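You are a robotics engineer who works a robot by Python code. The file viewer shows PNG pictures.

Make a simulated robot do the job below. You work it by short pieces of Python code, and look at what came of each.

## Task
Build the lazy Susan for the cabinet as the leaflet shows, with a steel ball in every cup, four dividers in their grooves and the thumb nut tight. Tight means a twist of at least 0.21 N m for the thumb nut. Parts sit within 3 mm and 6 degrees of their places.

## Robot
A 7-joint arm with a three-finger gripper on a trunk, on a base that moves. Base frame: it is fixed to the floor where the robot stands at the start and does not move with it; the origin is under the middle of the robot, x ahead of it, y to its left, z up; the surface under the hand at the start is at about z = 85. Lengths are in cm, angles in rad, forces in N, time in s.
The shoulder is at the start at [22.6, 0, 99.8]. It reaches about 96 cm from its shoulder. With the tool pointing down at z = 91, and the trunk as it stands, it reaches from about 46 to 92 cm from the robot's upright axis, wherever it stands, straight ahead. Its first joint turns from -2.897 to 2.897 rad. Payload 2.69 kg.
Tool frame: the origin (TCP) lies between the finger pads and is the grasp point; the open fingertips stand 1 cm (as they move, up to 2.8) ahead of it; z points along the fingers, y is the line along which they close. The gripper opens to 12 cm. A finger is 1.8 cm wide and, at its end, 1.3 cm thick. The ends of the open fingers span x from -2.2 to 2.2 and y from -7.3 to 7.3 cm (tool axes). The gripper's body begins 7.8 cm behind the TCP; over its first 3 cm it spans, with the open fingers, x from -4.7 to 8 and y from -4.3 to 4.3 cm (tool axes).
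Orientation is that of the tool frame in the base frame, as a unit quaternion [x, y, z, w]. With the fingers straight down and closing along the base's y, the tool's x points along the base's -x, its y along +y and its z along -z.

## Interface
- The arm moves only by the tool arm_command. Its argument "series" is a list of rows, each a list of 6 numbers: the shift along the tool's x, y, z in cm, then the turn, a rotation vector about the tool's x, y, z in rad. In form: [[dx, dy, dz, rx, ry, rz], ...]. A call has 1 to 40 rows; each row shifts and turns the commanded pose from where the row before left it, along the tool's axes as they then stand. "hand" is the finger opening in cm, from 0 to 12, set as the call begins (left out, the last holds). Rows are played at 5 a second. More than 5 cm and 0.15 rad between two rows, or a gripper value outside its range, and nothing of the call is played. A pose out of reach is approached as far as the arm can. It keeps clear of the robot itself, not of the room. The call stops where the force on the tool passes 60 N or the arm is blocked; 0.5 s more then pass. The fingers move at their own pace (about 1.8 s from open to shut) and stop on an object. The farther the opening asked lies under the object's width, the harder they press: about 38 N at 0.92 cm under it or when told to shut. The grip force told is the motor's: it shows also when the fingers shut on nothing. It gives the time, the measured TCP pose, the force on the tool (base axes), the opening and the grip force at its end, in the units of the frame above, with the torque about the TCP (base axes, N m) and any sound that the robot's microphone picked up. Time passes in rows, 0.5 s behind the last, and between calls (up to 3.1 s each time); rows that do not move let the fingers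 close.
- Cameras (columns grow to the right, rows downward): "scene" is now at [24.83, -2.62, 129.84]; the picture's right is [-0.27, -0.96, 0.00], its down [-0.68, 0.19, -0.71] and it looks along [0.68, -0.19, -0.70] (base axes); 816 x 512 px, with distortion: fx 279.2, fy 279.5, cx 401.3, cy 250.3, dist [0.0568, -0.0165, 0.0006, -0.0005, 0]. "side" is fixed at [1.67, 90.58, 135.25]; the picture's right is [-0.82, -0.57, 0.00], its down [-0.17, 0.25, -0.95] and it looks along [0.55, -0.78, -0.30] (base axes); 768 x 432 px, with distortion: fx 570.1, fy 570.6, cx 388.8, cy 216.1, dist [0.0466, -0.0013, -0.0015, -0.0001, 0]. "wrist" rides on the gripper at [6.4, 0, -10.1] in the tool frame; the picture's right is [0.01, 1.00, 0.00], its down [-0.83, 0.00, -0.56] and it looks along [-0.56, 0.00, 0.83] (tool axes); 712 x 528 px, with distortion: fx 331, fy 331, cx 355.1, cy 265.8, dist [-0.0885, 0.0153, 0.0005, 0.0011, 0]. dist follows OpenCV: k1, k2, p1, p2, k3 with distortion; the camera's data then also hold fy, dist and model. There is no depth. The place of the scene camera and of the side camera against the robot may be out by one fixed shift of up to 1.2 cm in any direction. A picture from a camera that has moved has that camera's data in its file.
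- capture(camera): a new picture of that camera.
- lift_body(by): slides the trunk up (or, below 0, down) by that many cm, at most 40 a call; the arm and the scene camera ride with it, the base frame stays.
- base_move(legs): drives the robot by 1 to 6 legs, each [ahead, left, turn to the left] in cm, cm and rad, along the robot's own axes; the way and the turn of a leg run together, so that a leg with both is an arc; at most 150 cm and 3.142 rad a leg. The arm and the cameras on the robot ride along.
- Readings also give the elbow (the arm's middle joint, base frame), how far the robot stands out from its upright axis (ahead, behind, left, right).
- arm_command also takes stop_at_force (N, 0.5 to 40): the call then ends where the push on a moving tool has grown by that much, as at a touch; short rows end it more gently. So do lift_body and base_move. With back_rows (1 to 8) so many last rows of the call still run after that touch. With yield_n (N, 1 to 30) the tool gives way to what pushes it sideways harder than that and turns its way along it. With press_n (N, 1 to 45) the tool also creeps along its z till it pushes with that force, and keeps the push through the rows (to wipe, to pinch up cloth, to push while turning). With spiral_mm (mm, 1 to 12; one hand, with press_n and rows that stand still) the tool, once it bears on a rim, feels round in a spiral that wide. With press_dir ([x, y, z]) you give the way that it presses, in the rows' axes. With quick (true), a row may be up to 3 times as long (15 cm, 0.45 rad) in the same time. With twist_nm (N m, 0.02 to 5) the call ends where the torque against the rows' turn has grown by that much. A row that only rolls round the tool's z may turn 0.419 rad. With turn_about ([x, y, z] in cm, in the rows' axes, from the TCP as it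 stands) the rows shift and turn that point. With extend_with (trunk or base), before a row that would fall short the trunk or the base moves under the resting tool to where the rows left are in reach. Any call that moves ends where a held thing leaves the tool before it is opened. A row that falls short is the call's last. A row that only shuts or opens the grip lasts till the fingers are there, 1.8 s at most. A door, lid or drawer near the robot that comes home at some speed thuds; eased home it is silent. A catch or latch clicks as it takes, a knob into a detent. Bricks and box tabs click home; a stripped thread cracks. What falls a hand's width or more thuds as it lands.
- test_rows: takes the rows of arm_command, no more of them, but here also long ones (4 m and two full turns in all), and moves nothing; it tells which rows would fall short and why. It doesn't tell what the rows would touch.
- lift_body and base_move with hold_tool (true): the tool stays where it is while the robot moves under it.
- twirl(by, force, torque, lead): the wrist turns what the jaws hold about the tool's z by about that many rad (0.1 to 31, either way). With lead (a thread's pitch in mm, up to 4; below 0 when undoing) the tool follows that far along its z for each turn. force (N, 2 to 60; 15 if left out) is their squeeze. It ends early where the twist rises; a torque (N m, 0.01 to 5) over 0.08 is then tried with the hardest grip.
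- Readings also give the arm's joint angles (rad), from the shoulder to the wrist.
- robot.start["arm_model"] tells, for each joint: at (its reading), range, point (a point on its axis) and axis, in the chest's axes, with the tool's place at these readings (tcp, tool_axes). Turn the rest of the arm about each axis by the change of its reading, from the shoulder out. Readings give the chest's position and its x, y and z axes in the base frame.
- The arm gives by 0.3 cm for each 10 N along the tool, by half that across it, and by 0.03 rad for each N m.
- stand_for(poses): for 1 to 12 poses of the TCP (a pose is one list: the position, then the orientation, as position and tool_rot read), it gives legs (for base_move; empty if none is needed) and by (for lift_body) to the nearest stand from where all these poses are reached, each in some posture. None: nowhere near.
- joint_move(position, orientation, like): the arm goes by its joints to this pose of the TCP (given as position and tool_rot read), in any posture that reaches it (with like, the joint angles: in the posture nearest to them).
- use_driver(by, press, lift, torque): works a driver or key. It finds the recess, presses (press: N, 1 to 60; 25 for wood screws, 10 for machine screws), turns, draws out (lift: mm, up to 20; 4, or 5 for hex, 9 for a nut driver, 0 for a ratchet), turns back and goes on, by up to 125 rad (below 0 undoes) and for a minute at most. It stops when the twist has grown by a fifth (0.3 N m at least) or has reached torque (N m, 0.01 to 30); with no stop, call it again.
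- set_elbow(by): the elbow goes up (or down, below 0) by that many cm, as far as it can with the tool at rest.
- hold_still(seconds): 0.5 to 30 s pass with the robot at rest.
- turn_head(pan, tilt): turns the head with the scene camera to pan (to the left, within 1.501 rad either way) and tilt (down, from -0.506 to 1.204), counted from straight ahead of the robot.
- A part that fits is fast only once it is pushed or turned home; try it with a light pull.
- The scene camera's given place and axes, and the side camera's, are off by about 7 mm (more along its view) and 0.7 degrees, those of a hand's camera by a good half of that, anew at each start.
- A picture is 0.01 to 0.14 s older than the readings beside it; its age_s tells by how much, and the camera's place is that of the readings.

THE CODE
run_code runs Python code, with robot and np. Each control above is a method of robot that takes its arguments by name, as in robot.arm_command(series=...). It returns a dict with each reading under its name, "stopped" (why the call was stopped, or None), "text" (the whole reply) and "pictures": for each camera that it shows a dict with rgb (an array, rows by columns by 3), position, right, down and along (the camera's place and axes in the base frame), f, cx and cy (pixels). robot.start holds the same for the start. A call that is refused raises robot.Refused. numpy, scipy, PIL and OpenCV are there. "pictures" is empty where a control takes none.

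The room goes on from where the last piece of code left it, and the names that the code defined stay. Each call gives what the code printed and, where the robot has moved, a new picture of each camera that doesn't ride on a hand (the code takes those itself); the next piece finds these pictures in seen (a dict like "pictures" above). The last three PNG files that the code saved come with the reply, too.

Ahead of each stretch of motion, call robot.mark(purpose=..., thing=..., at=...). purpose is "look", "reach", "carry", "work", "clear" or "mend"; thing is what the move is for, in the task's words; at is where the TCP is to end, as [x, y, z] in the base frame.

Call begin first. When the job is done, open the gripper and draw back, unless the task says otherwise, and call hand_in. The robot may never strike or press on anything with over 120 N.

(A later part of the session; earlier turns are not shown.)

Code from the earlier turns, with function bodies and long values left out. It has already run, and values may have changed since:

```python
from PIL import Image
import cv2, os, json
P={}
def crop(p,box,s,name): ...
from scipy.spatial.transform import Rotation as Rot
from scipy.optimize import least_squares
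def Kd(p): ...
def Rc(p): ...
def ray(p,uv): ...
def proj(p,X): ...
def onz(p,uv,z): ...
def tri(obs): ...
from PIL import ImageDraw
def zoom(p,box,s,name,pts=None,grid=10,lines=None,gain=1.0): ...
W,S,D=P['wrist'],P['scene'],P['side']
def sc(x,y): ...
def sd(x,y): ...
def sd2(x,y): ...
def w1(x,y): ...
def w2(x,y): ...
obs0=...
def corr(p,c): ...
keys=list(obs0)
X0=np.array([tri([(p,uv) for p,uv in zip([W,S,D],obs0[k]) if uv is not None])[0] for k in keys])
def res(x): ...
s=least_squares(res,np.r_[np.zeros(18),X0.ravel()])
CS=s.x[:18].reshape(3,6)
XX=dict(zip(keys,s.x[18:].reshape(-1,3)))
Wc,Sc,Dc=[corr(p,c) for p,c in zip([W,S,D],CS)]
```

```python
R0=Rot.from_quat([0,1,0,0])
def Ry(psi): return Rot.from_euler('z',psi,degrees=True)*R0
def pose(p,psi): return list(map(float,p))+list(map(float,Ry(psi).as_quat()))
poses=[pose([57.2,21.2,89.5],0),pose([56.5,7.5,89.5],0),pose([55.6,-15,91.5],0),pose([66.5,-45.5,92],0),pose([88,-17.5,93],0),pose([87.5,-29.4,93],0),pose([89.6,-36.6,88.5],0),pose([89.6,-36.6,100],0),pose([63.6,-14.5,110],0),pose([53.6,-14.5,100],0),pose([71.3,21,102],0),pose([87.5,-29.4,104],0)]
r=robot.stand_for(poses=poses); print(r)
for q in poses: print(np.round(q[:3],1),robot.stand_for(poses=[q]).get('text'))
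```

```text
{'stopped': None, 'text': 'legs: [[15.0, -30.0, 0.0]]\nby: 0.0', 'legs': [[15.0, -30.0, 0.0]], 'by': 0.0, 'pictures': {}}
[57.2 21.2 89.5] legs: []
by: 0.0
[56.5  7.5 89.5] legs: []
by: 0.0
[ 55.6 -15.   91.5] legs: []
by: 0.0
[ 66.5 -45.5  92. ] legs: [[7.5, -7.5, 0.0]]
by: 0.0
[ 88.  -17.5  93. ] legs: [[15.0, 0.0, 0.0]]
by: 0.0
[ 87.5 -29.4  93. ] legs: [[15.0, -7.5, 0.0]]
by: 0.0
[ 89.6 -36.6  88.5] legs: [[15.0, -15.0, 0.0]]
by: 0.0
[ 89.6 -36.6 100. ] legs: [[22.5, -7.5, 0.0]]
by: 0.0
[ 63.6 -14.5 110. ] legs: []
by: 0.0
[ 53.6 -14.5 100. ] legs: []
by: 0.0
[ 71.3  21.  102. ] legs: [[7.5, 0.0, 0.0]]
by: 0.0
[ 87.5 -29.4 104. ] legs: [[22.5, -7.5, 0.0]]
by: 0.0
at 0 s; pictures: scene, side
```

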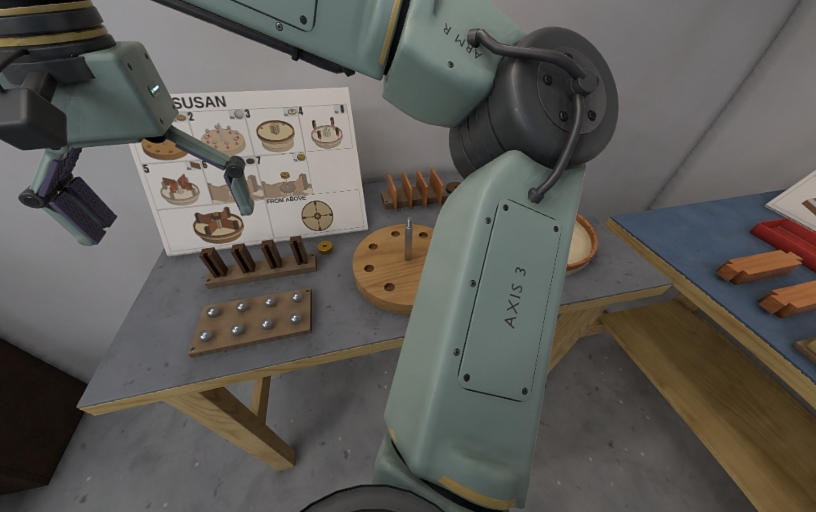

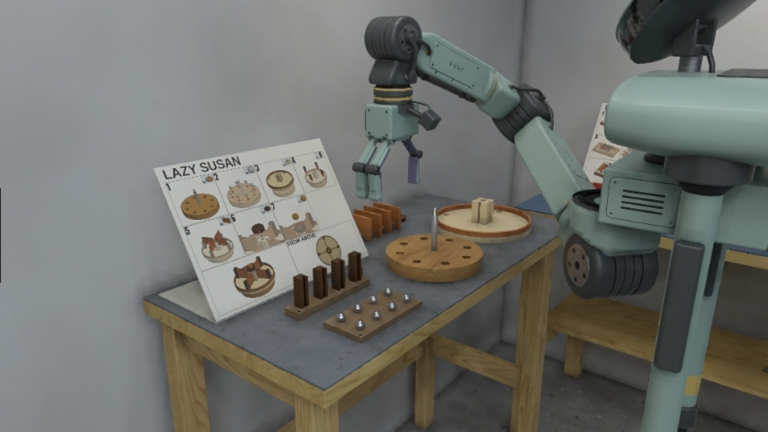

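```python
from scipy.spatial.transform import Slerp
import pickle
ST={'r':robot.start,'cmd':(np.array(robot.start['position'],float),Rot.from_quat(robot.start['tool_rot']))}
LOG=[]; VIEWS={}
def meas(r=None):
    r=r or ST['r']; return np.array(r['position'],float),Rot.from_quat(r['tool_rot'])
def yaw_of(R):
    M=(R*R0.inv()).as_matrix(); return np.degrees(np.arctan2(M[1,0],M[0,0]))
def tilt_of(R):
    z=R.as_matrix()[:,2]; return np.degrees(z[:2])
def show(r,tag=''):
    p,R=meas(r)
    print(tag,'t',r['clock'],'pos',p,'yaw %.2f'%yaw_of(R),'tilt',tilt_of(R),'F',r['wrist_force'],'T',r['torque'],'w',r['grip_width'],'gf',r['grip_force'],'q',r['joint angles'],'stop',r['stopped'])
    known=('clock','position','tool_rot','wrist_force','torque','grip_width','grip_force','joint angles','elbow','trunk travel','robot x','stands out','chest','head pan')
    for l in r['text'].split('\n'):
        if l and not l.startswith(known): print('   >>',l)
def dense(pts,blend):
    pts=[np.array(p,float) for p in pts]; out=[pts[0]]
    for i in range(1,len(pts)-1):
        a,b,c=pts[i-1:i+2]; la,lc=np.linalg.norm(b-a),np.linalg.norm(c-b)
        bl=blend[i-1] if np.ndim(blend) else blend
        da=min(bl,la*(0.5 if i>1 else 0.95)); dc=min(bl,lc*(0.5 if i<len(pts)-2 else 0.95))
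        p0=b+(a-b)*da/max(la,1e-9); p2=b+(c-b)*dc/max(lc,1e-9)
        out+=list(np.linspace(out[-1],p0,20)[1:])
        for t in np.linspace(0,1,20)[1:]: out.append((1-t)**2*p0+2*t*(1-t)*b+t*t*p2)
    out+=list(np.linspace(out[-1],pts[-1],20)[1:])
    return np.array(out)
def plan(wps,yaw=None,v=3.0,blend=4.0,ywin=(0,1),n=None,Rend=None,start=None):
    """poses through waypoints; yaw (deg, unwrapped, from ST['yaw']) changes over the part ywin of the path's length"""
    p0,Rs=start or ST['cmd']
    d=dense([p0]+list(wps),blend); s=np.r_[0,np.cumsum(np.linalg.norm(np.diff(d,axis=0),axis=1))]; L=max(s[-1],1e-6)
    y0=yaw_of(Rs); y0+=360*round((ST.get('yaw',0)-y0)/360)
    if Rend is not None:
        y1=yaw_of(Rend); y1+=360*round(((y0 if yaw is None else yaw)-y1)/360); T1=Ry(y1).inv()*Rend
    elif yaw is None: y1=y0; T1=Ry(y0).inv()*Rs
    else: y1=yaw; T1=Rot.identity()
    T0=Ry(y0).inv()*Rs
    u=np.linspace(0,1,801); w=np.clip((u-ywin[0])/(ywin[1]-ywin[0]),0,1)
    ang=np.radians(abs(y1-y0))+(T0.inv()*T1).magnitude()
    dt=np.maximum(L*np.diff(u)/v,ang*np.diff(w)/0.135); t=np.r_[0,np.cumsum(dt)]; T=t[-1]
    ramp=min(2.0,T) ; N=n or max(2,int(np.ceil(T+ramp)))
    tt=np.arange(1,N+1)/N*(T+ramp)
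    f=np.where(tt<ramp,tt**2/(2*ramp),np.where(tt>T,T-(T+ramp-tt)**2/(2*ramp),tt-ramp/2))
    uu=np.interp(f,t,u); ww=np.interp(uu,u,w)
    Pp=np.c_[[np.interp(uu*L,s,d[:,k]) for k in range(3)]].T
    sl=Slerp([0,1],Rot.concatenate([T0,T1]))
    return [(Pp[i],Ry(y0+(y1-y0)*ww[i])*sl(ww[i])) for i in range(N)],y1
def rows_of(poses,start=None):
    p,R=start or ST['cmd']; rows=[]
    for q,Q in poses:
        rows.append([float(x) for x in np.r_[R.inv().apply(q-p),(R.inv()*Q).as_rotvec()]]); p,R=q,Q
    return rows
def play(poses,tag='',quiet=False,**kw):
    for i in range(0,len(poses),40):
        ch=poses[i:i+40]
        r=robot.arm_command(series=rows_of(ch),**kw); ST['r']=r; LOG.append((tag,ch[-1],r))
        if r['stopped']: ST['cmd']=meas(r); break
        ST['cmd']=ch[-1]
    if not quiet or r['stopped']: show(r,tag); print('   cmd',ST['cmd'][0],'err',meas(r)[0]-ST['cmd'][0])
    return r
def go(wps,yaw=None,v=3.0,blend=4.0,ywin=(0,1),n=None,Rend=None,tag='',hold=0,**kw):
    poses,y1=plan(wps,yaw,v,blend,ywin,n,Rend)
    r=play(poses+[poses[-1]]*hold,tag,**kw); ST['yaw']=y1
    return r
def test(wps,yaw=None,v=3.0,blend=4.0,ywin=(0,1),Rend=None):
    poses,_=plan(wps,yaw,v,blend,ywin,None,Rend); print(len(poses),robot.test_rows(series=rows_of(poses[:40]))['text'])
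def grip(w,n=1,tag='grip',**kw):
    return play([ST['cmd']]*n,tag,hand=w,**kw)
def snap(name,cam='wrist'):
    p=robot.capture(camera=cam)['pictures'][cam]; p['tool']=meas(); p['w']=ST['r']['grip_width']; p['cmd']=ST['cmd']; p['q']=ST['r']['joint angles']; VIEWS[name]=p; return p
W['tool']=meas(); W['w']=12.0; W['cmd']=ST['cmd']; W['q']=robot.start['joint angles']; VIEWS['w0']=W
ST['yaw']=0
tgt=[56.55,7.56,96.0]
test([[56.55,7.56,101],tgt],0)
robot.mark(purpose='reach',thing='steel ball',at=[56.55,7.56,89.6])
r=go([[56.55,7.56,101],tgt],0,v=2.2,hand=3.4,hold=2,tag='hover b0')
p=snap('h0'); print({k:v for k,v in p.items() if k!='rgb'})
zoom(p,(0,0,712,528),2,'c1.png',grid=50,pts=proj(corr(p,CS[0]),np.array(list(XX.values()))))
```

```text
8 every row is in reach
hover b0 t 2.5 pos [56.64  7.61 95.93] yaw 0.00 tilt [0.11 0.  ] F [0.3, 0.4, 0.2] T [-0.04, -0.03, -0.03] w 3.32 gf 0.0 q [0.934, 1.84, -1.122, 2.162, -1.091, 1.77, -1.803] stop None
   >> mean force: [0.24, 0.18, -0.08]
   >> joints allow a turn about the tool's z of: [4.887, -1.222]
   cmd [56.55  7.56 96.  ] err [ 0.09  0.05 -0.07]
{'position': array([ 50.25,   7.51, 106.17]), 'right': array([-0.01,  1.  ,  0.  ]), 'down': array([0.83, 0.  , 0.56]), 'along': array([ 0.56,  0.  , -0.83]), 'f': 331.0, 'cx': 355.1, 'cy': 265.8, 'fy': 331.0, 'dist': array([-0.09,  0.02,  0.  ,  0.  ,  0.  ]), 'model': 'radial', 'age_s': 0.046, 'tool': (array([56.64,  7.61, 95.93]), Rotation.from_matrix(array([[-1.,  0.,  0.],
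                            [ 0.,  1.,  0.],
                            [-0.,  0., -1.]]))), 'w': 3.32, 'cmd': (array([56.55,  7.56, 96.  ]), Rotation.from_matrix(array([[-1.,  0.,  0.],
                            [ 0.,  1.,  0.],
                            [ 0.,  0., -1.]]))), 'q': [0.934, 1.84, -1.122, 2.162, -1.091, 1.77, -1.803]}
at 3 s; pictures: scene, side, c1.png
```

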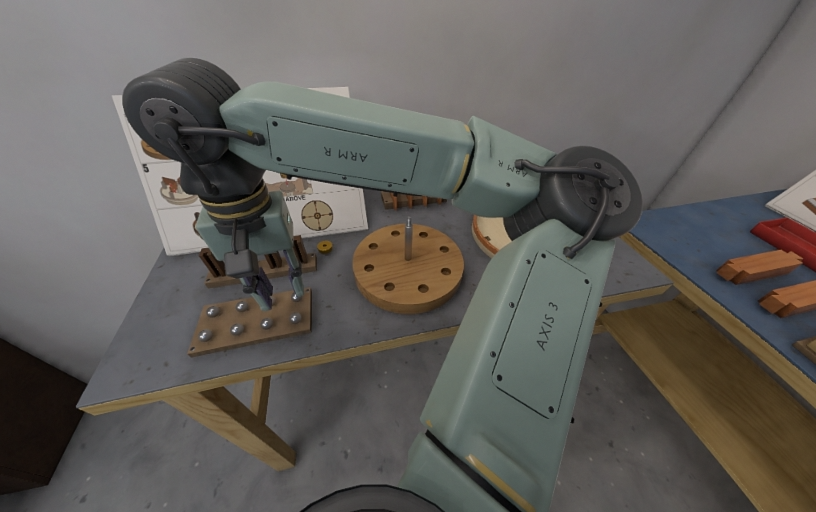

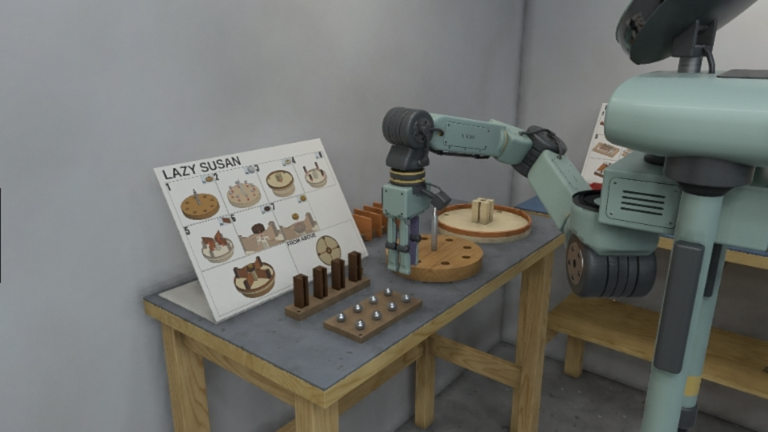

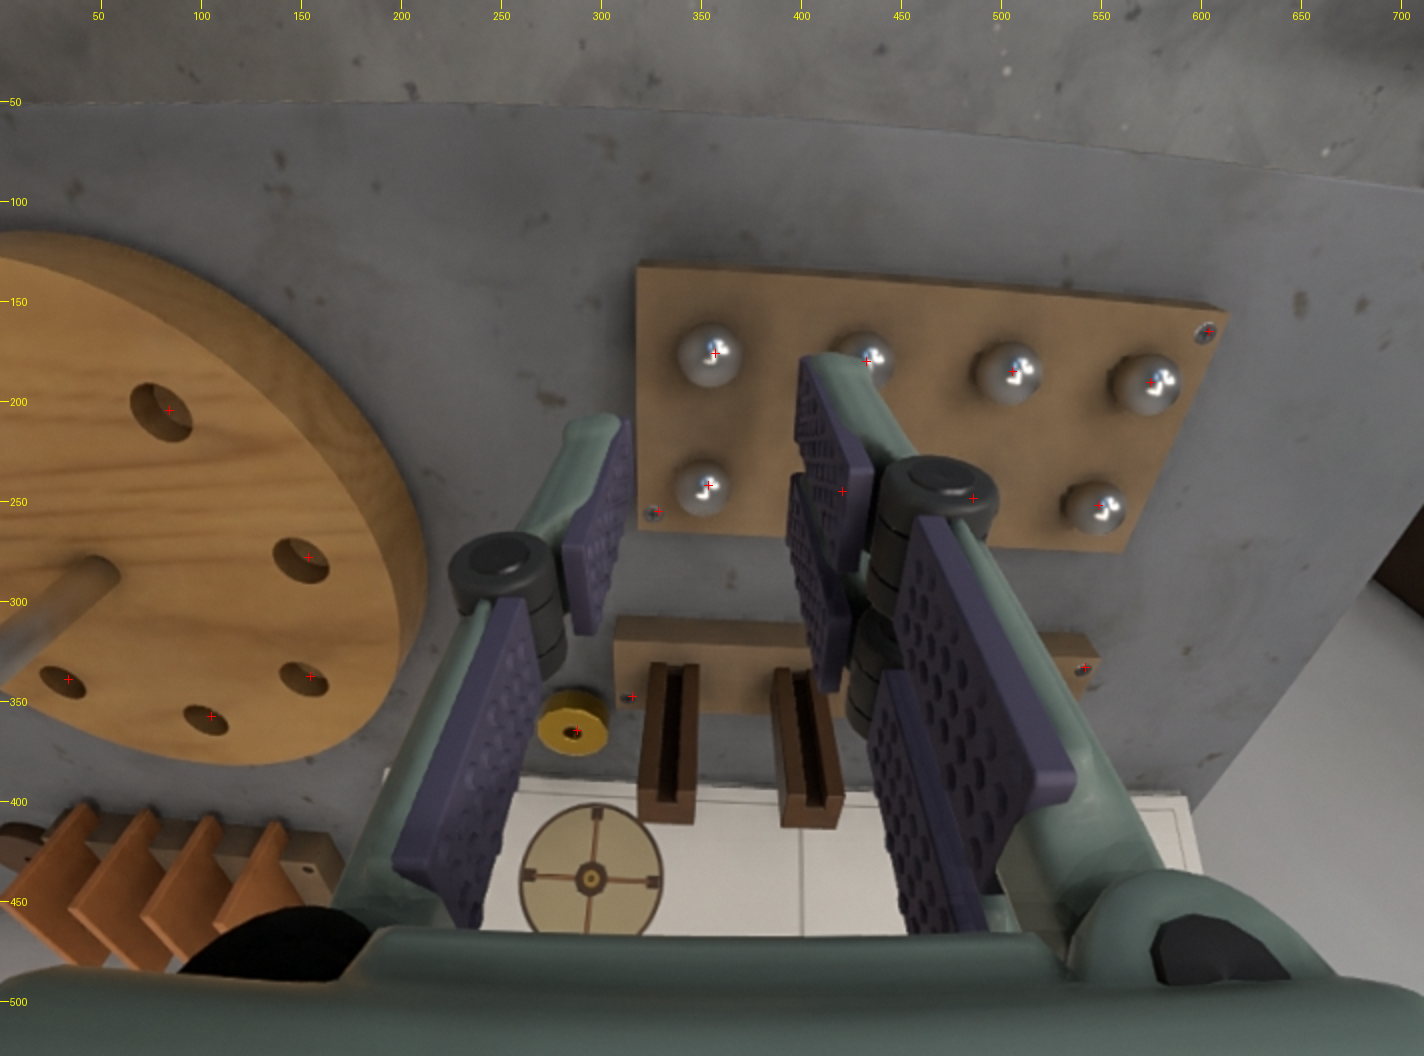

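```python
np.set_printoptions(precision=3,suppress=True,linewidth=150)
def tool_cam(p):
    t,R=p['tool']; return R.inv().apply(p['position']-t),(R.inv()*Rot.from_matrix(Rc(p))).as_rotvec(degrees=True)
for k in VIEWS: print(k,tool_cam(VIEWS[k]),VIEWS[k]['right'],VIEWS[k]['along'],VIEWS[k]['tool'][1].as_quat())
zoom(VIEWS['h0'],(270,150,450,360),6,'c1.png',gain=1.4)
zoom(seen['side'],(370,200,450,290),12,'c2.png')
zoom(seen['scene'],(230,220,480,330),6,'c3.png')
P1=dict(seen)
print(seen['scene']['position'],seen['scene']['along'],ST['r']['chest position'],ST['r']['robot x, y, heading'])
```

```text
w0 (array([  6.41,   0.06, -10.23]), array([-26.673, -26.35 ,  86.834])) [-0.006  1.     0.002] [ 0.557  0.005 -0.83 ] [0. 1. 0. 0.]
h0 (array([  6.37 ,  -0.1  , -10.253]), array([-26.521, -26.316,  86.848])) [-0.006  1.     0.001] [ 0.557  0.004 -0.83 ] [0.    1.    0.    0.001]
[ 24.83  -2.62 129.74] [ 0.684 -0.194 -0.703] [12.55, -0.07, 99.69] [-0.23, -0.29, -0.001]
at 3 s; pictures: c1.png, c2.png, c3.png
```

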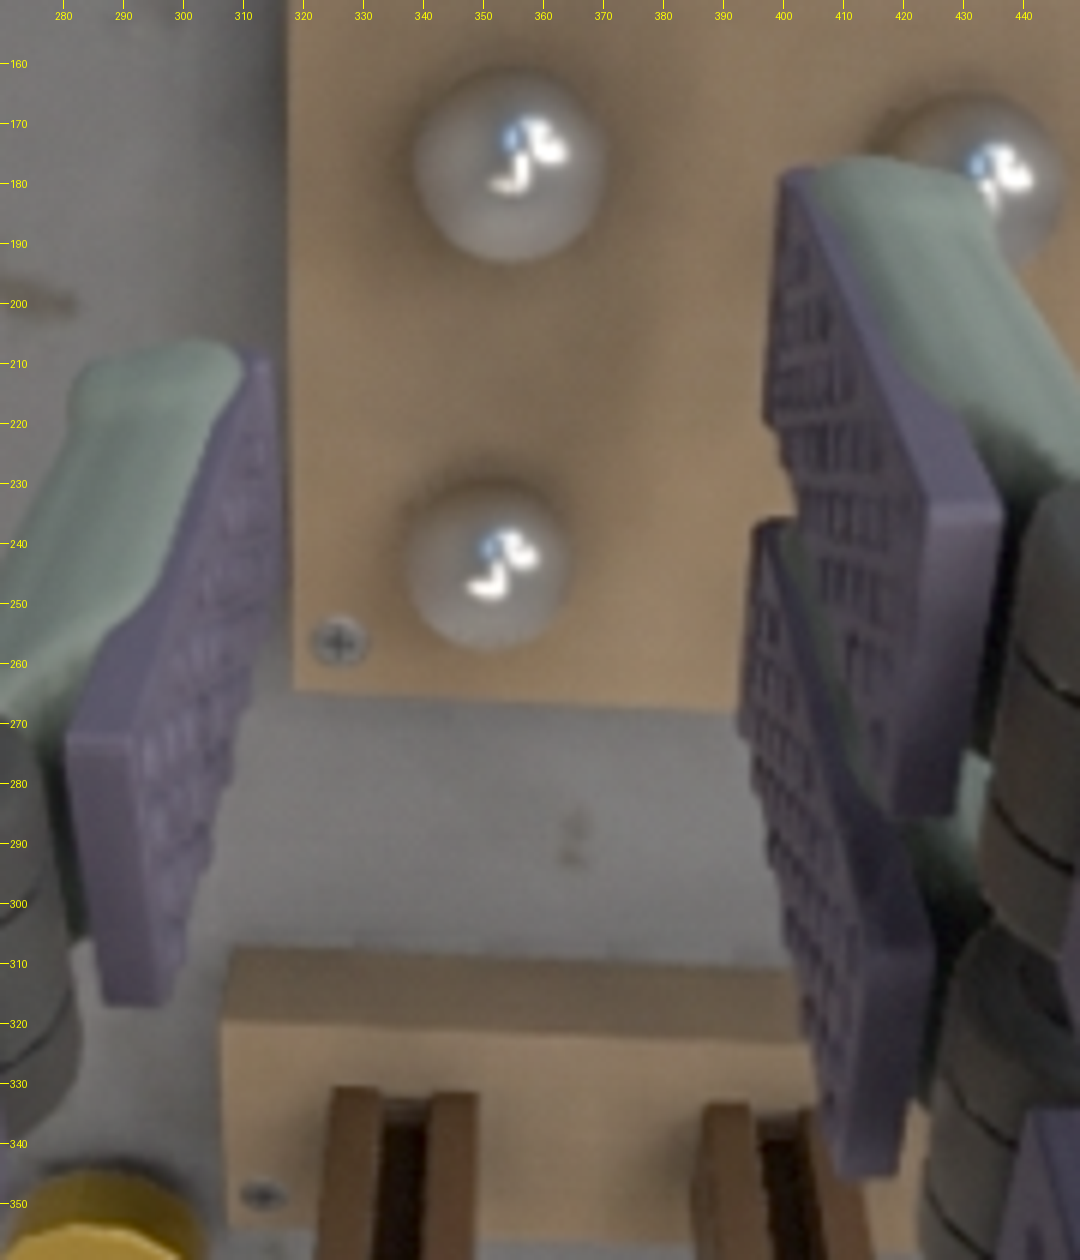

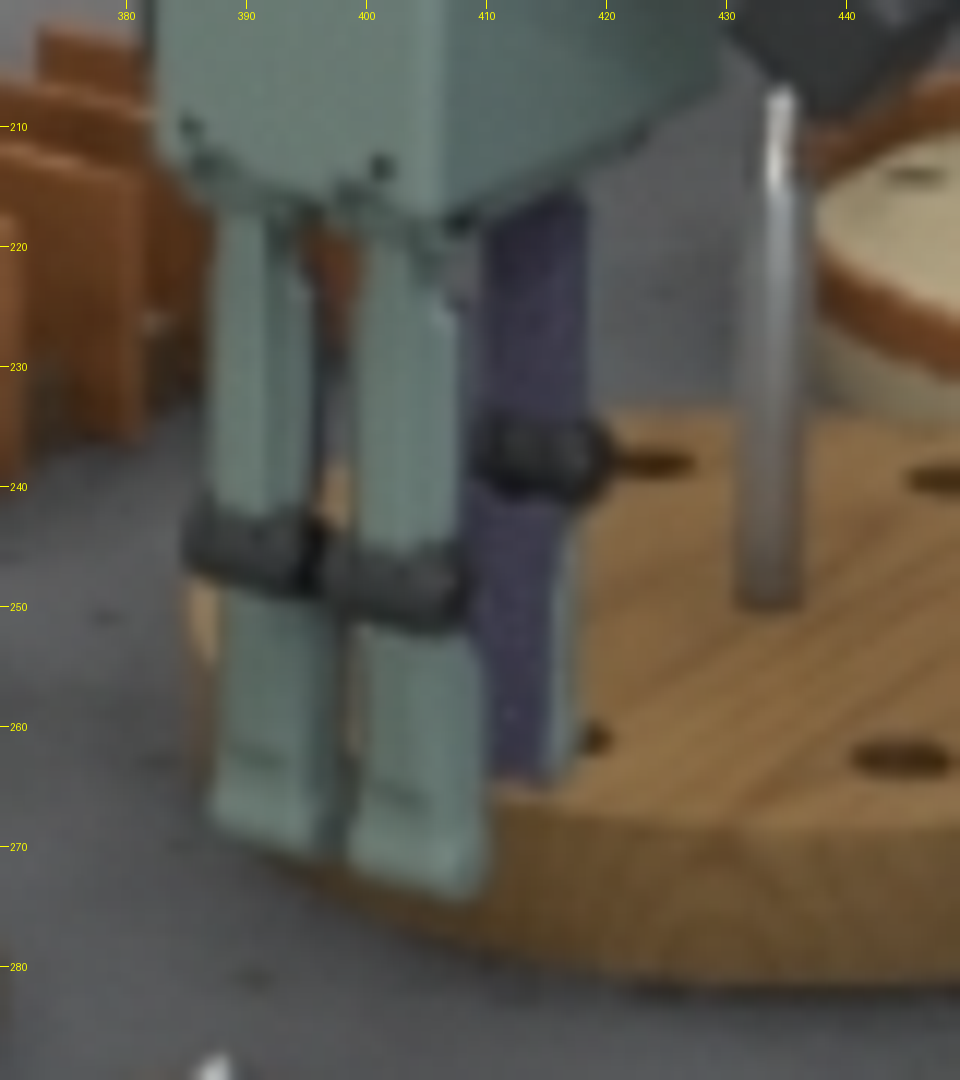

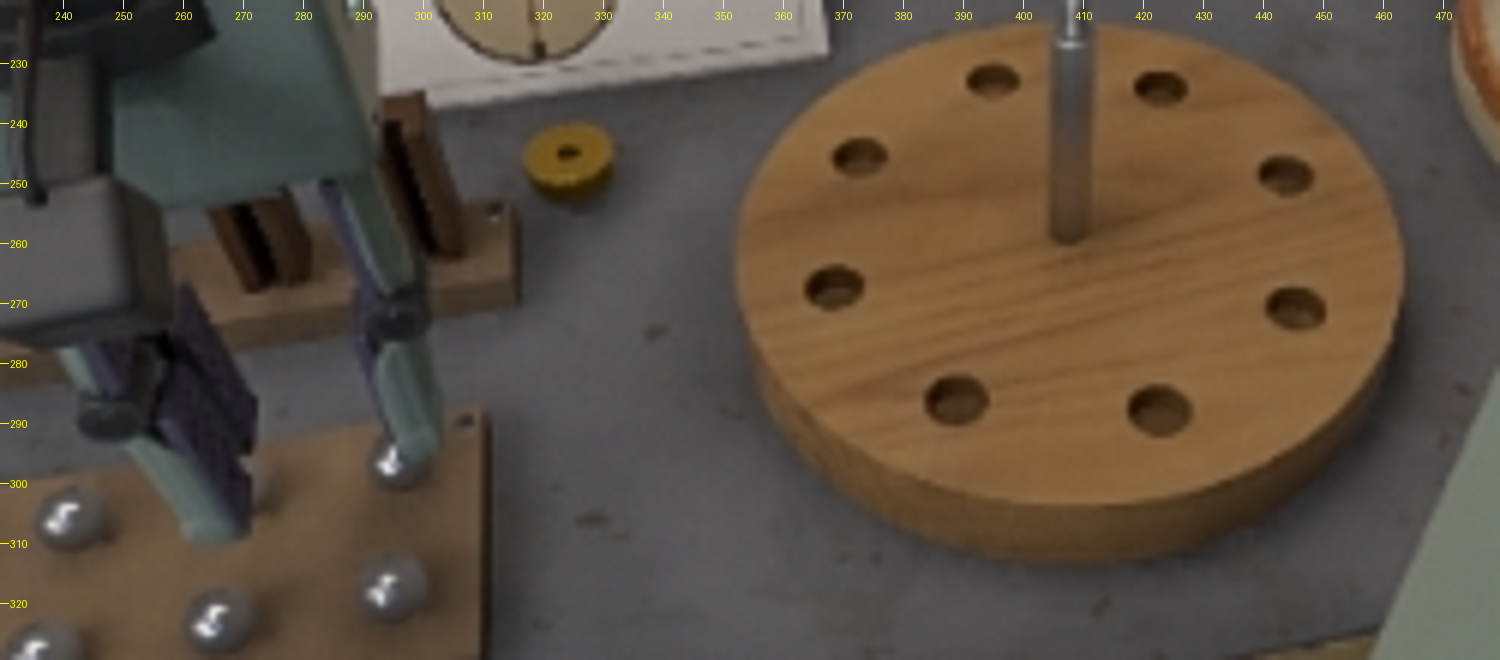

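```python
MT=np.array([6.4,0,-10.2]); MR=Rot.from_rotvec(np.radians([-26.6,-26.33,86.84]))
def toolcam(c):
    p={k:W[k] for k in ('f','fy','cx','cy','dist')}; p['position']=MT.copy(); p['right'],p['down'],p['along']=MR.as_matrix().T
    return corr(p,c)
fo=[((0.9,-1,0),(314.5,209)),((-0.9,-1,0),(316,249)),((0.9,-1,1),(291.5,272.5)),((-0.9,-1,1),(297.5,317)),
((2.2,1,0),(399.3,178.5)),((0.4,1,0),(396.7,220)),((2.2,1,1),(424.3,234.5)),((0.4,1,1),(417.5,285)),
((-0.4,1,0),(394.7,236.5)),((-2.2,1,0),(392.5,271)),((-0.4,1,1),(413.5,307)),((-2.2,1,1),(408.5,345))]
def fres(c,f):
    tc=toolcam(c); zt,zp,hw,ht,pw,xo=f
    r=[]
    for (x,sy,top),uv in fo:
        cen=0 if sy<0 else np.sign(x)*xo
        xx=cen+np.sign(x-(0 if sy<0 else np.sign(x)*1.3))*pw
        r+=list((proj(tc,[xx,sy*(ht if top else hw),zp if top else zt])-uv)/0.8)
    r+=[(hw-1.66)/0.05,(ht-hw)/0.05,(pw-0.9)/0.04,(xo-1.3)/0.03]
    return r
def rr(x): return np.r_[fres(x[:6],x[6:]),x[:3]/0.3,x[3:6]/0.005]
s=least_squares(rr,np.r_[np.zeros(6),2.7,-1,1.66,1.66,.9,1.3]); print(s.x[:3],np.degrees(s.x[3:6]),s.x[6:],s.cost,toolcam(s.x[:6])['position']); print(np.round(s.fun[:24],1))
zoom(VIEWS['h0'],(480,140,630,280),7,'c1.png')
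zoom(VIEWS['h0'],(0,170,180,380),6,'c2.png')
```

```text
[-0.03   0.002  0.002] [-0.024 -0.127  0.057] [ 2.122 -2.328  1.692  1.844  0.879  1.287] 13.329797161282094 [  6.397  -0.03  -10.2  ]
[-1.3  0.3  0.  -2.8  0.8 -0.   0.4  0.4  0.4  0.2 -0.4  0.1 -0.5 -0.8 -0.7  1.   0.4  1.2 -0.2  0.6  0.8 -0.6  0.2  0.4]
at 3 s; pictures: c1.png, c2.png
```

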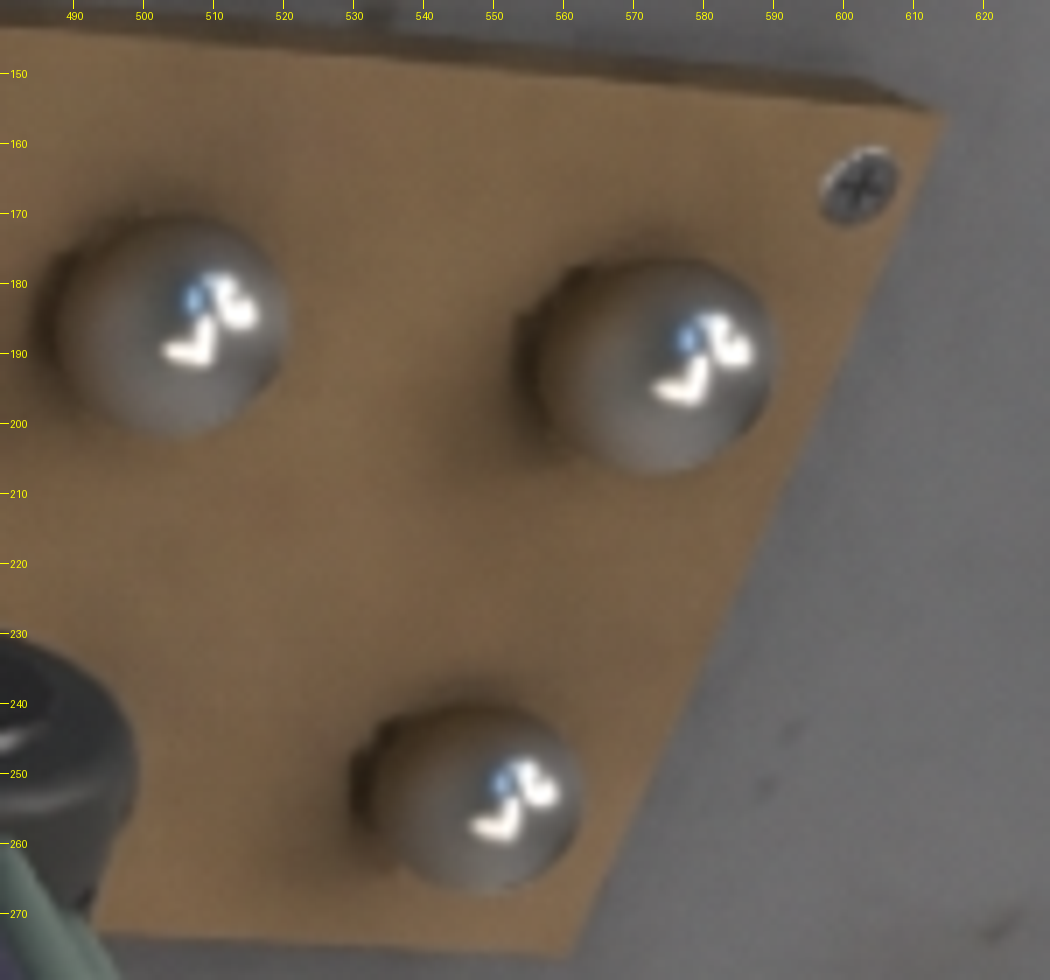

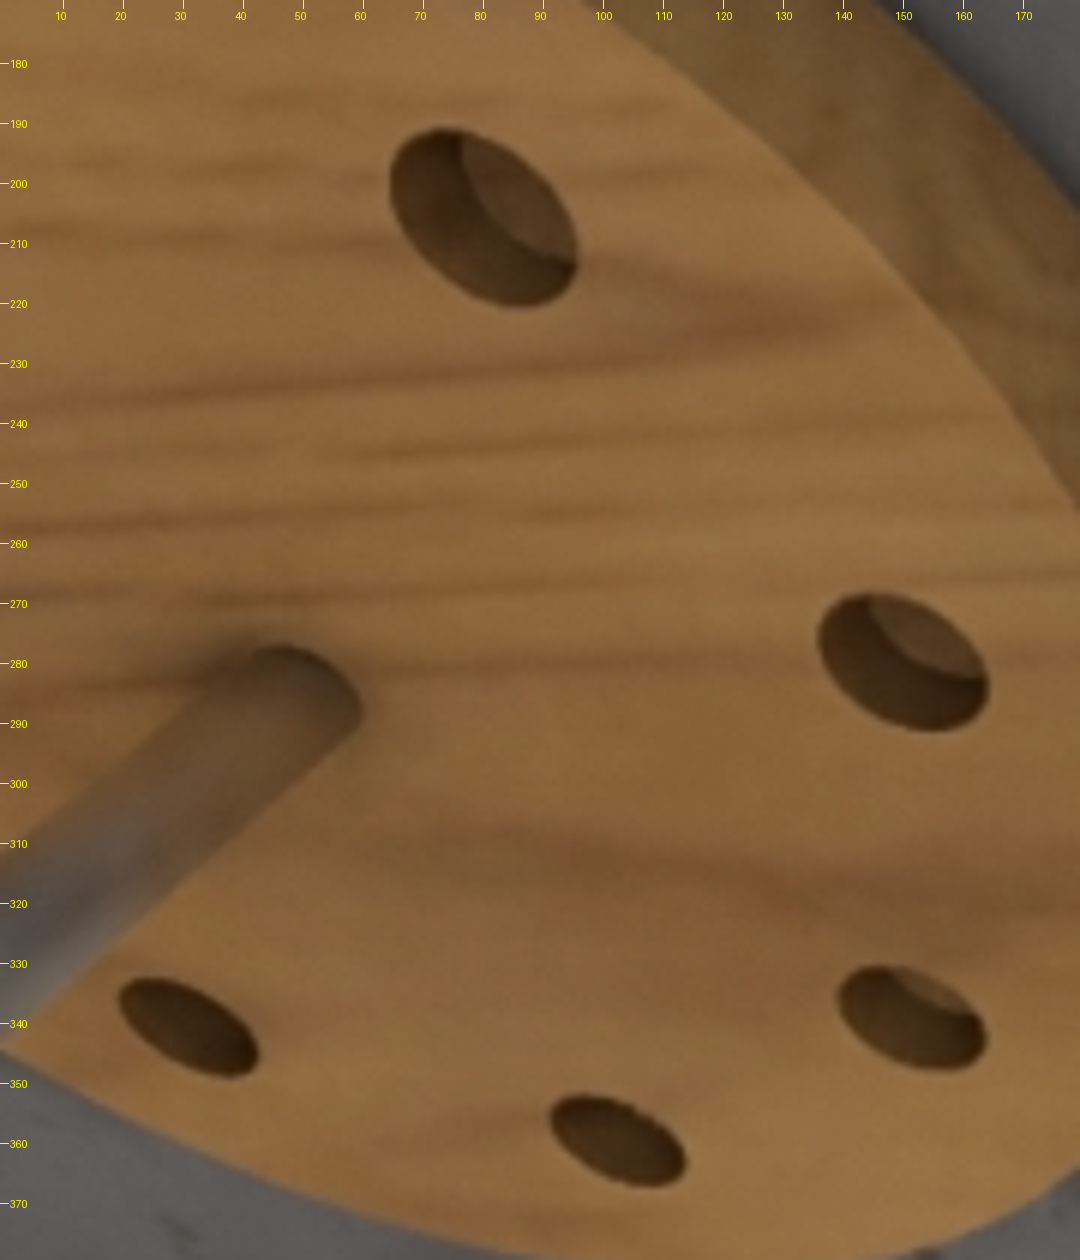

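```python
from scipy.ndimage import map_coordinates, gaussian_filter
def gray(p,ch=None,sig=0.6):
    a=p['rgb'].astype(float); g=a@np.array(ch if ch is not None else [.3,.5,.2]); return gaussian_filter(g,sig)
def edges(g,uv,nrm,rng=3,pol=1):
    ts=np.arange(-rng-.5,rng+.51,0.25)
    pts=uv[:,None,:]+ts[None,:,None]*nrm[:,None,:]
    v=map_coordinates(g,[pts[...,1],pts[...,0]],order=3,mode='nearest')
    d=(v[:,4:]-v[:,:-4]); tt=ts[2:-2]
    d=d*pol if pol else np.abs(d)
    i=np.clip(d.argmax(1),1,len(tt)-2); k=np.arange(len(uv))
    a,b,c=d[k,i-1],d[k,i],d[k,i+1]; off=np.clip(0.5*(a-c)/(a-2*b+c-1e-9),-1,1)
    t=tt[i]+0.25*off
    H,Wd=g.shape; ok=(uv[:,0]>2)&(uv[:,0]<Wd-3)&(uv[:,1]>2)&(uv[:,1]<H-3)&(abs(t)<rng-0.3)
    return uv+t[:,None]*nrm,b*ok
def circ(X,r,a): return np.c_[X[0]+r*np.cos(a),X[1]+r*np.sin(a),np.full(len(a),X[2])]
def fitcirc(p,X,r,pol=1,rngs=(5,2.5,2),ch=None,arc=(0,360),fixr=False,thr=3,N=60):
    g=gray(p,ch); X=np.array(X,float); a=np.radians(np.linspace(arc[0],arc[1],N,endpoint=False))
    for rng in rngs:
        uv=proj(p,circ(X,r,a)); tg=proj(p,circ(X,r,a+0.01))-uv; n=np.c_[tg[:,1],-tg[:,0]]; n/=np.linalg.norm(n,axis=1)[:,None]
        n*=np.sign(np.sum(n*(proj(p,circ(X,r*1.05,a))-uv),1))[:,None]
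        e,st=edges(g,uv,n,rng,pol); ok=st>thr
        if ok.sum()<8: return None
        Q=onz(p,e[ok],X[2])[:,:2]; scale=np.linalg.norm(onz(p,e[ok]+n[ok],X[2])[:,:2]-Q,axis=1)
        f=lambda x:(np.linalg.norm(Q-x[:2],axis=1)-(r if fixr else x[2]))/scale
        s=least_squares(f,[X[0],X[1],r],loss='cauchy',f_scale=0.3); X[:2]=s.x[:2]; r=r if fixr else s.x[2]
    return X,r,(abs(s.fun)<0.5).sum()/N,e[ok]
def wcam(p,c,dv=None):
    q=corr(p,c)
    if dv is not None:
        Rv=Rot.from_rotvec(dv[3:6]); R=Rc(q); t=p['tool'][0]
        q['position']=t+Rv.apply(q['position']-t)+dv[:3]; q['right'],q['down'],q['along']=(Rv.as_matrix()@R).T
    return q
OBS=[]  # view,key,uv,sigma
VIEWS['S0']=S; VIEWS['D0']=D; VIEWS['S1']=P1['scene']; VIEWS['D1']=P1['side']
kind=lambda v: 1 if v[0]=='S' else 2 if v[0]=='D' else 0
for k,v in obs0.items():
    for nm,uv in zip(['w0','S0','D0'],v):
        if uv is not None and not (k[0]=='c' and nm!='D0'): OBS.append((nm,k,np.array(uv),1.0 if k=='tip' else 0.45))
def z_(box,s): return lambda x,y:np.array([box[0]+x/s-.5,box[1]+y/s-.5])
a=z_((270,150),6); b=z_((480,140),7)
for k,uv,sg in [('b0',a(510,166),.5),('b4',a(487,566),.5),('s2',a(339,641),.3),('s4',a(263,1196),.4),('b2',b(171,326),.6),('b3',b(654,365),.6),('b7',b(477,798),.6),('s1',b(859,187),.3),('s3',np.array([540.8,334.2]),.6),('nut',np.array([286.3,365.7]),.8)]: OBS.append(('h0',k,uv,sg))
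CUPS=['c'+c for c in 'ABCDEFGH']
def addcups(nm,names,q=None,init=None,rng=(6,3,2)):
    q=q or corr(VIEWS[nm],CS[kind(nm)])
    for k in names:
        X=XX[k].copy()
        if init and k in init: X=onz(q,init[k],X[2])
        o=fitcirc(q,X,0.85,rngs=rng)
        if o is None: print(nm,k,'none'); continue
        print(nm,k,o[0],'r %.3f q %.2f'%o[1:3])
        if o[2]>0.7: OBS.append((nm,k,proj(q,o[0]),0.15))
addcups('w0',['cA','cB','cE','cF','cG','cH']); addcups('S1',CUPS,rng=(2.5,2,2)); addcups('h0',['cA','cB','cC','cD','cE'],init={'cA':(80,205.5),'cB':(150,280),'cC':(151.5,339),'cD':(102.5,359.5),'cE':(31,340.5)})
def BA(sv=0.04,sr=0.0007,verbose=True):
    global CS,XX,DV,FP,BASE
    ks=sorted({o[1] for o in OBS}); vs=sorted({o[0] for o in OBS}); wv=[v for v in vs if kind(v)==0]
    free=[k for k in ks if k not in CUPS]
    by={v:[o for o in OBS if o[0]==v] for v in vs}
    def unpack(x):
        cs=x[:18].reshape(3,6); f=x[18:24]; B=x[24:29]; X=dict(zip(free,x[29:29+3*len(free)].reshape(-1,3))); dv=dict(zip(wv,x[29+3*len(free):].reshape(-1,6)))
        for i,k in enumerate(CUPS): an=B[4]-i*np.pi/4; X[k]=np.array([B[0]+B[3]*np.cos(an),B[1]+B[3]*np.sin(an),B[2]])
        return cs,f,B,X,dv
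    def res(x):
        cs,f,B,X,dv=unpack(x); r=[]
        for v in vs:
            q=wcam(VIEWS[v],cs[kind(v)],dv.get(v)); o=by[v]
            r.append(((proj(q,np.array([X[t[1]] for t in o]))-np.array([t[2] for t in o]))/np.array([t[3] for t in o])[:,None]).ravel())
        r+=[fres(cs[0],f),cs[0,:3]/0.25,cs[0,3:]/0.005,cs[1:,:3].ravel()/0.9,cs[1:,3:].ravel()/0.008]
        zb=np.array([X['b%d'%i][2] for i in range(8)]); r.append((zb-zb.mean())/0.01)
        r.append([(X['s1'][2]-X['s2'][2])/0.01,(X['s3'][2]-X['s4'][2])/0.01]); r.append((X['tip'][:2]-B[:2])/0.02)
        for v in wv: r+=[dv[v][:3]/sv,dv[v][3:]/sr]
        return np.concatenate([np.ravel(t) for t in r])
    x0=np.r_[CS.ravel(),FP,BASE,np.array([XX[k] for k in free]).ravel(),np.array([DV.get(v,np.zeros(6)) for v in wv]).ravel()]
    s=least_squares(res,x0,loss='soft_l1',f_scale=2,x_scale='jac',max_nfev=25)
    CS,FP,BASE,X,DV=unpack(s.x); XX.update(X)
    if verbose:
        print('cost',s.cost,'n',len(s.fun)); print('CS',CS[:,:3],np.degrees(CS[:,3:])); print('FP',FP,'cam in tool',toolcam(CS[0])['position']); print('BASE',BASE[:4],np.degrees(BASE[4]))
        for v in wv: print(v,DV[v][:3],np.degrees(DV[v][3:]))
    return s
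FP=np.array([2.12,-2.33,1.69,1.84,.88,1.29]); BASE=np.array([63.6,-14.46,88.46,8.03,np.radians(138.5)]); DV={}
s=BA()
for k in XX: print(k,XX[k])
```

```text
w0 cA [57.632 -9.165 88.46 ] r 0.979 q 1.00
w0 cB [63.165 -6.462 88.461] r 0.973 q 1.00
w0 cE [ 69.692 -19.783  88.46 ] r 0.965 q 1.00
w0 cF [ 64.173 -22.477  88.459] r 0.966 q 1.00
w0 cG [ 58.347 -20.485  88.458] r 0.972 q 1.00
w0 cH [ 55.633 -14.973  88.458] r 0.975 q 1.00
S1 cA [57.541 -9.119 88.46 ] r 0.970 q 1.00
S1 cB [63.092 -6.421 88.461] r 0.948 q 1.00
S1 cC [68.924 -8.439 88.459] r 0.951 q 1.00
S1 cD [ 71.622 -13.974  88.461] r 0.943 q 0.95
S1 cE [ 69.562 -19.784  88.46 ] r 0.956 q 1.00
S1 cF [ 64.04  -22.472  88.459] r 0.948 q 1.00
S1 cG [ 58.219 -20.476  88.458] r 0.952 q 1.00
S1 cH [ 55.508 -14.947  88.458] r 0.973 q 1.00
h0 cA [57.699 -9.475 88.46 ] r 0.987 q 1.00
h0 cB [63.284 -6.751 88.461] r 0.989 q 1.00
h0 cC [69.166 -8.77  88.459] r 0.985 q 1.00
h0 cD [ 71.897 -14.343  88.461] r 0.973 q 1.00
h0 cE [ 69.851 -20.174  88.46 ] r 0.977 q 1.00
cost 25.322962589808512 n 222
CS [[ 0.023  0.019 -0.048]
 [-0.454 -0.592  1.696]
 [-0.372  0.221 -0.071]] [[ 0.202 -0.385 -0.068]
 [ 0.226  0.057 -0.318]
 [ 0.015 -0.181 -0.212]]
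FP [ 2.235 -2.294  1.7    1.863  0.881  1.293] cam in tool [  6.411   0.023 -10.251]
BASE [ 63.695 -14.522  88.609   8.024] 138.54115664511335
h0 [-0.022  0.066 -0.026] [0.023 0.011 0.011]
w0 [ 0.019 -0.068  0.028] [-0.037 -0.006 -0.012]
b0 [56.622  7.469 87.139]
b1 [56.829 11.977 87.138]
b2 [57.044 16.521 87.138]
b3 [57.269 21.06  87.139]
b4 [61.14   7.236 87.138]
b5 [61.333 11.761 87.138]
b6 [61.577 16.276 87.138]
b7 [61.789 20.836 87.139]
s1 [55.775 22.817 86.54 ]
s2 [62.52   5.491 86.541]
s3 [69.836 23.101 86.938]
s4 [71.488  4.02  86.938]
cA [57.681 -9.21  88.609]
cB [63.199 -6.513 88.609]
cC [69.008 -8.509 88.609]
cD [ 71.704 -14.027  88.609]
cE [ 69.709 -19.835  88.609]
cF [ 64.191 -22.531  88.609]
cG [ 58.382 -20.536  88.609]
cH [ 55.686 -15.018  88.609]
tip [ 63.694 -14.522  98.599]
nut [73.888  1.382 86.862]
at 3 s; pictures: none, as the robot has not moved
```

```python
OFF=np.array([0.08,0.02,-0.05])
t=np.r_[XX['b0'][:2],89.05]
robot.mark(purpose='reach',thing='steel ball',at=t.tolist())
r=go([t-OFF+[0,0,3],t-OFF],0,v=1.2,stop_at_force=5,tag='down')
snap('g0a')
if not r['stopped']:
    r=grip(1.25,n=2); snap('g0')
    zoom(VIEWS['g0'],(250,130,470,330),5,'c2.png')
zoom(VIEWS['g0a'],(250,130,470,330),5,'c1.png')
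```

```text
down t 5.8 pos [56.52  7.57 89.1 ] yaw 0.00 tilt [0.115 0.   ] F [-0.1, -0.4, -0.3] T [0.02, 0.0, 0.01] w 3.32 gf 0.0 q [0.948, 1.754, -1.262, 2.26, -1.232, 1.684, -1.782] stop None
   >> joints allow a turn about the tool's z of: [4.887, -1.222]
   cmd [56.542  7.449 89.1  ] err [-0.022  0.121  0.   ]
grip t 6.8 pos [56.52  7.57 89.1 ] yaw 0.00 tilt [0.115 0.   ] F [0.1, 0.0, 0.4] T [-0.01, 0.01, -0.03] w 1.81 gf 15.9 q [0.948, 1.754, -1.262, 2.26, -1.232, 1.684, -1.782] stop None
   >> mean force: [-0.1, -0.44, 0.02]
   >> joints allow a turn about the tool's z of: [4.887, -1.222]
   cmd [56.542  7.449 89.1  ] err [-0.022  0.121  0.   ]
at 7 s; pictures: scene, side, c2.png, c1.png
```

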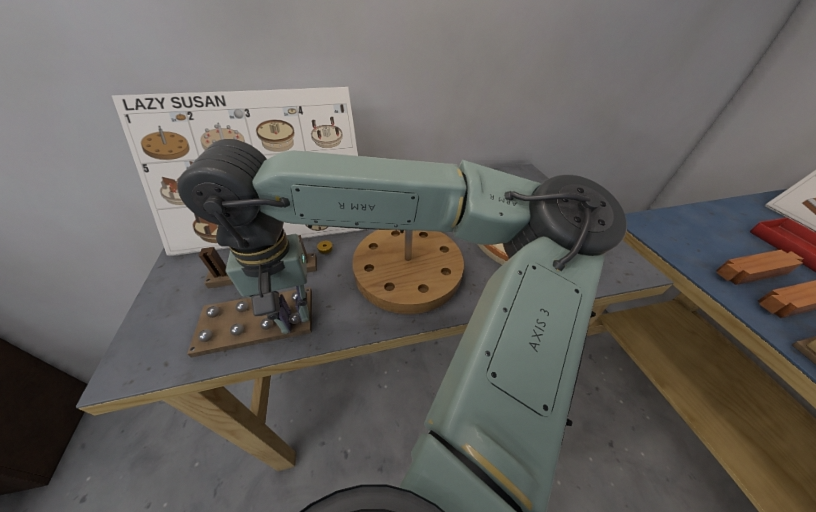

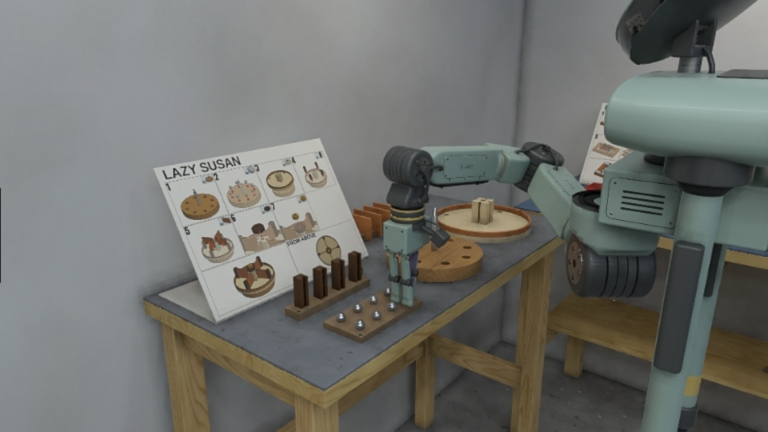

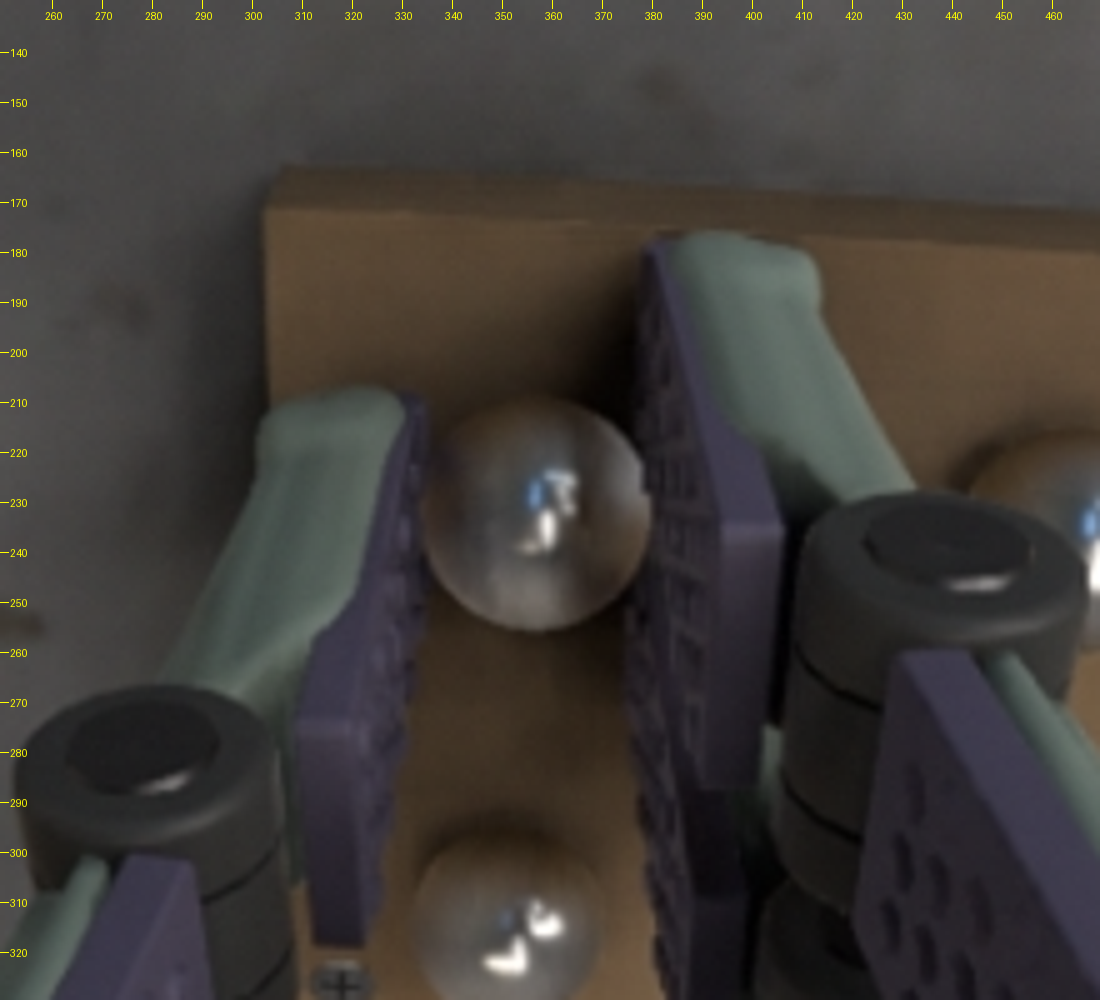

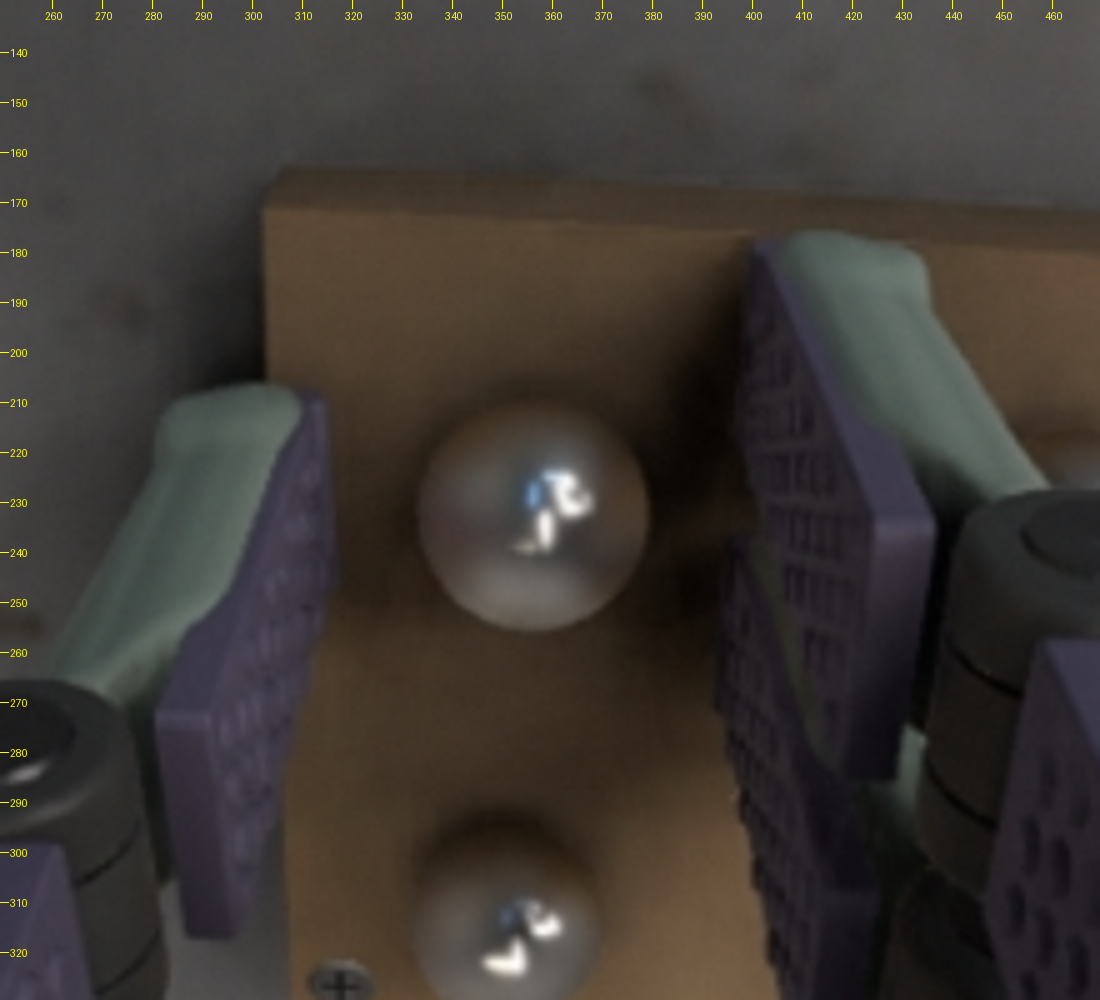

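```python
OFF=np.array([0.03,0.07,-0.03])
tc=toolcam(CS[0]); v=ray(tc,(356.5,232.3)); print('ball in tool',tc['position']+v*(-tc['position'][0]/v[0]))
a=z_((250,130),5)
OBS+= [('g0a','b0',a(535,513),.5),('g0a','b4',a(509,925),.7),('g0a','s2',a(341,986),.4)]
ZC=94.3
c=XX['cF']; t=np.r_[c[:2],92.3]-OFF
p0=ST['cmd'][0]
wps=[[p0[0],p0[1],ZC],[55.3,-15,ZC+.3],[59,-22.3,ZC+.3],[t[0],t[1],ZC],t]
test(wps,0,blend=[3,4,3,1.5])
robot.mark(purpose='carry',thing='steel ball',at=[c[0],c[1],91.0])
r=go(wps,0,v=3,blend=[3,4,3,1.5],hold=1,tag='over F')
p=snap('hF'); q=corr(p,CS[0])
zoom(p,(0,0,712,528),2,'c1.png',grid=50,pts=proj(q,np.array([XX[k] for k in CUPS])),lines=[proj(q,circ(XX[k],.97,np.linspace(0,6.3,40))) for k in CUPS])
```

```text
ball in tool [0.    0.041 1.896]
16 every row is in reach
over F t 10.5 pos [ 64.28 -22.55  92.33] yaw 0.00 tilt [0.115 0.   ] F [0.4, -0.2, 0.1] T [0.03, 0.01, -0.02] w 1.81 gf 16.3 q [1.435, 1.803, -1.335, 1.808, -1.286, 1.738, -2.716] stop None
   >> joints allow a turn about the tool's z of: [1.571, -0.349]
   cmd [ 64.161 -22.601  92.33 ] err [0.119 0.051 0.   ]
at 11 s; pictures: scene, side, c1.png
```

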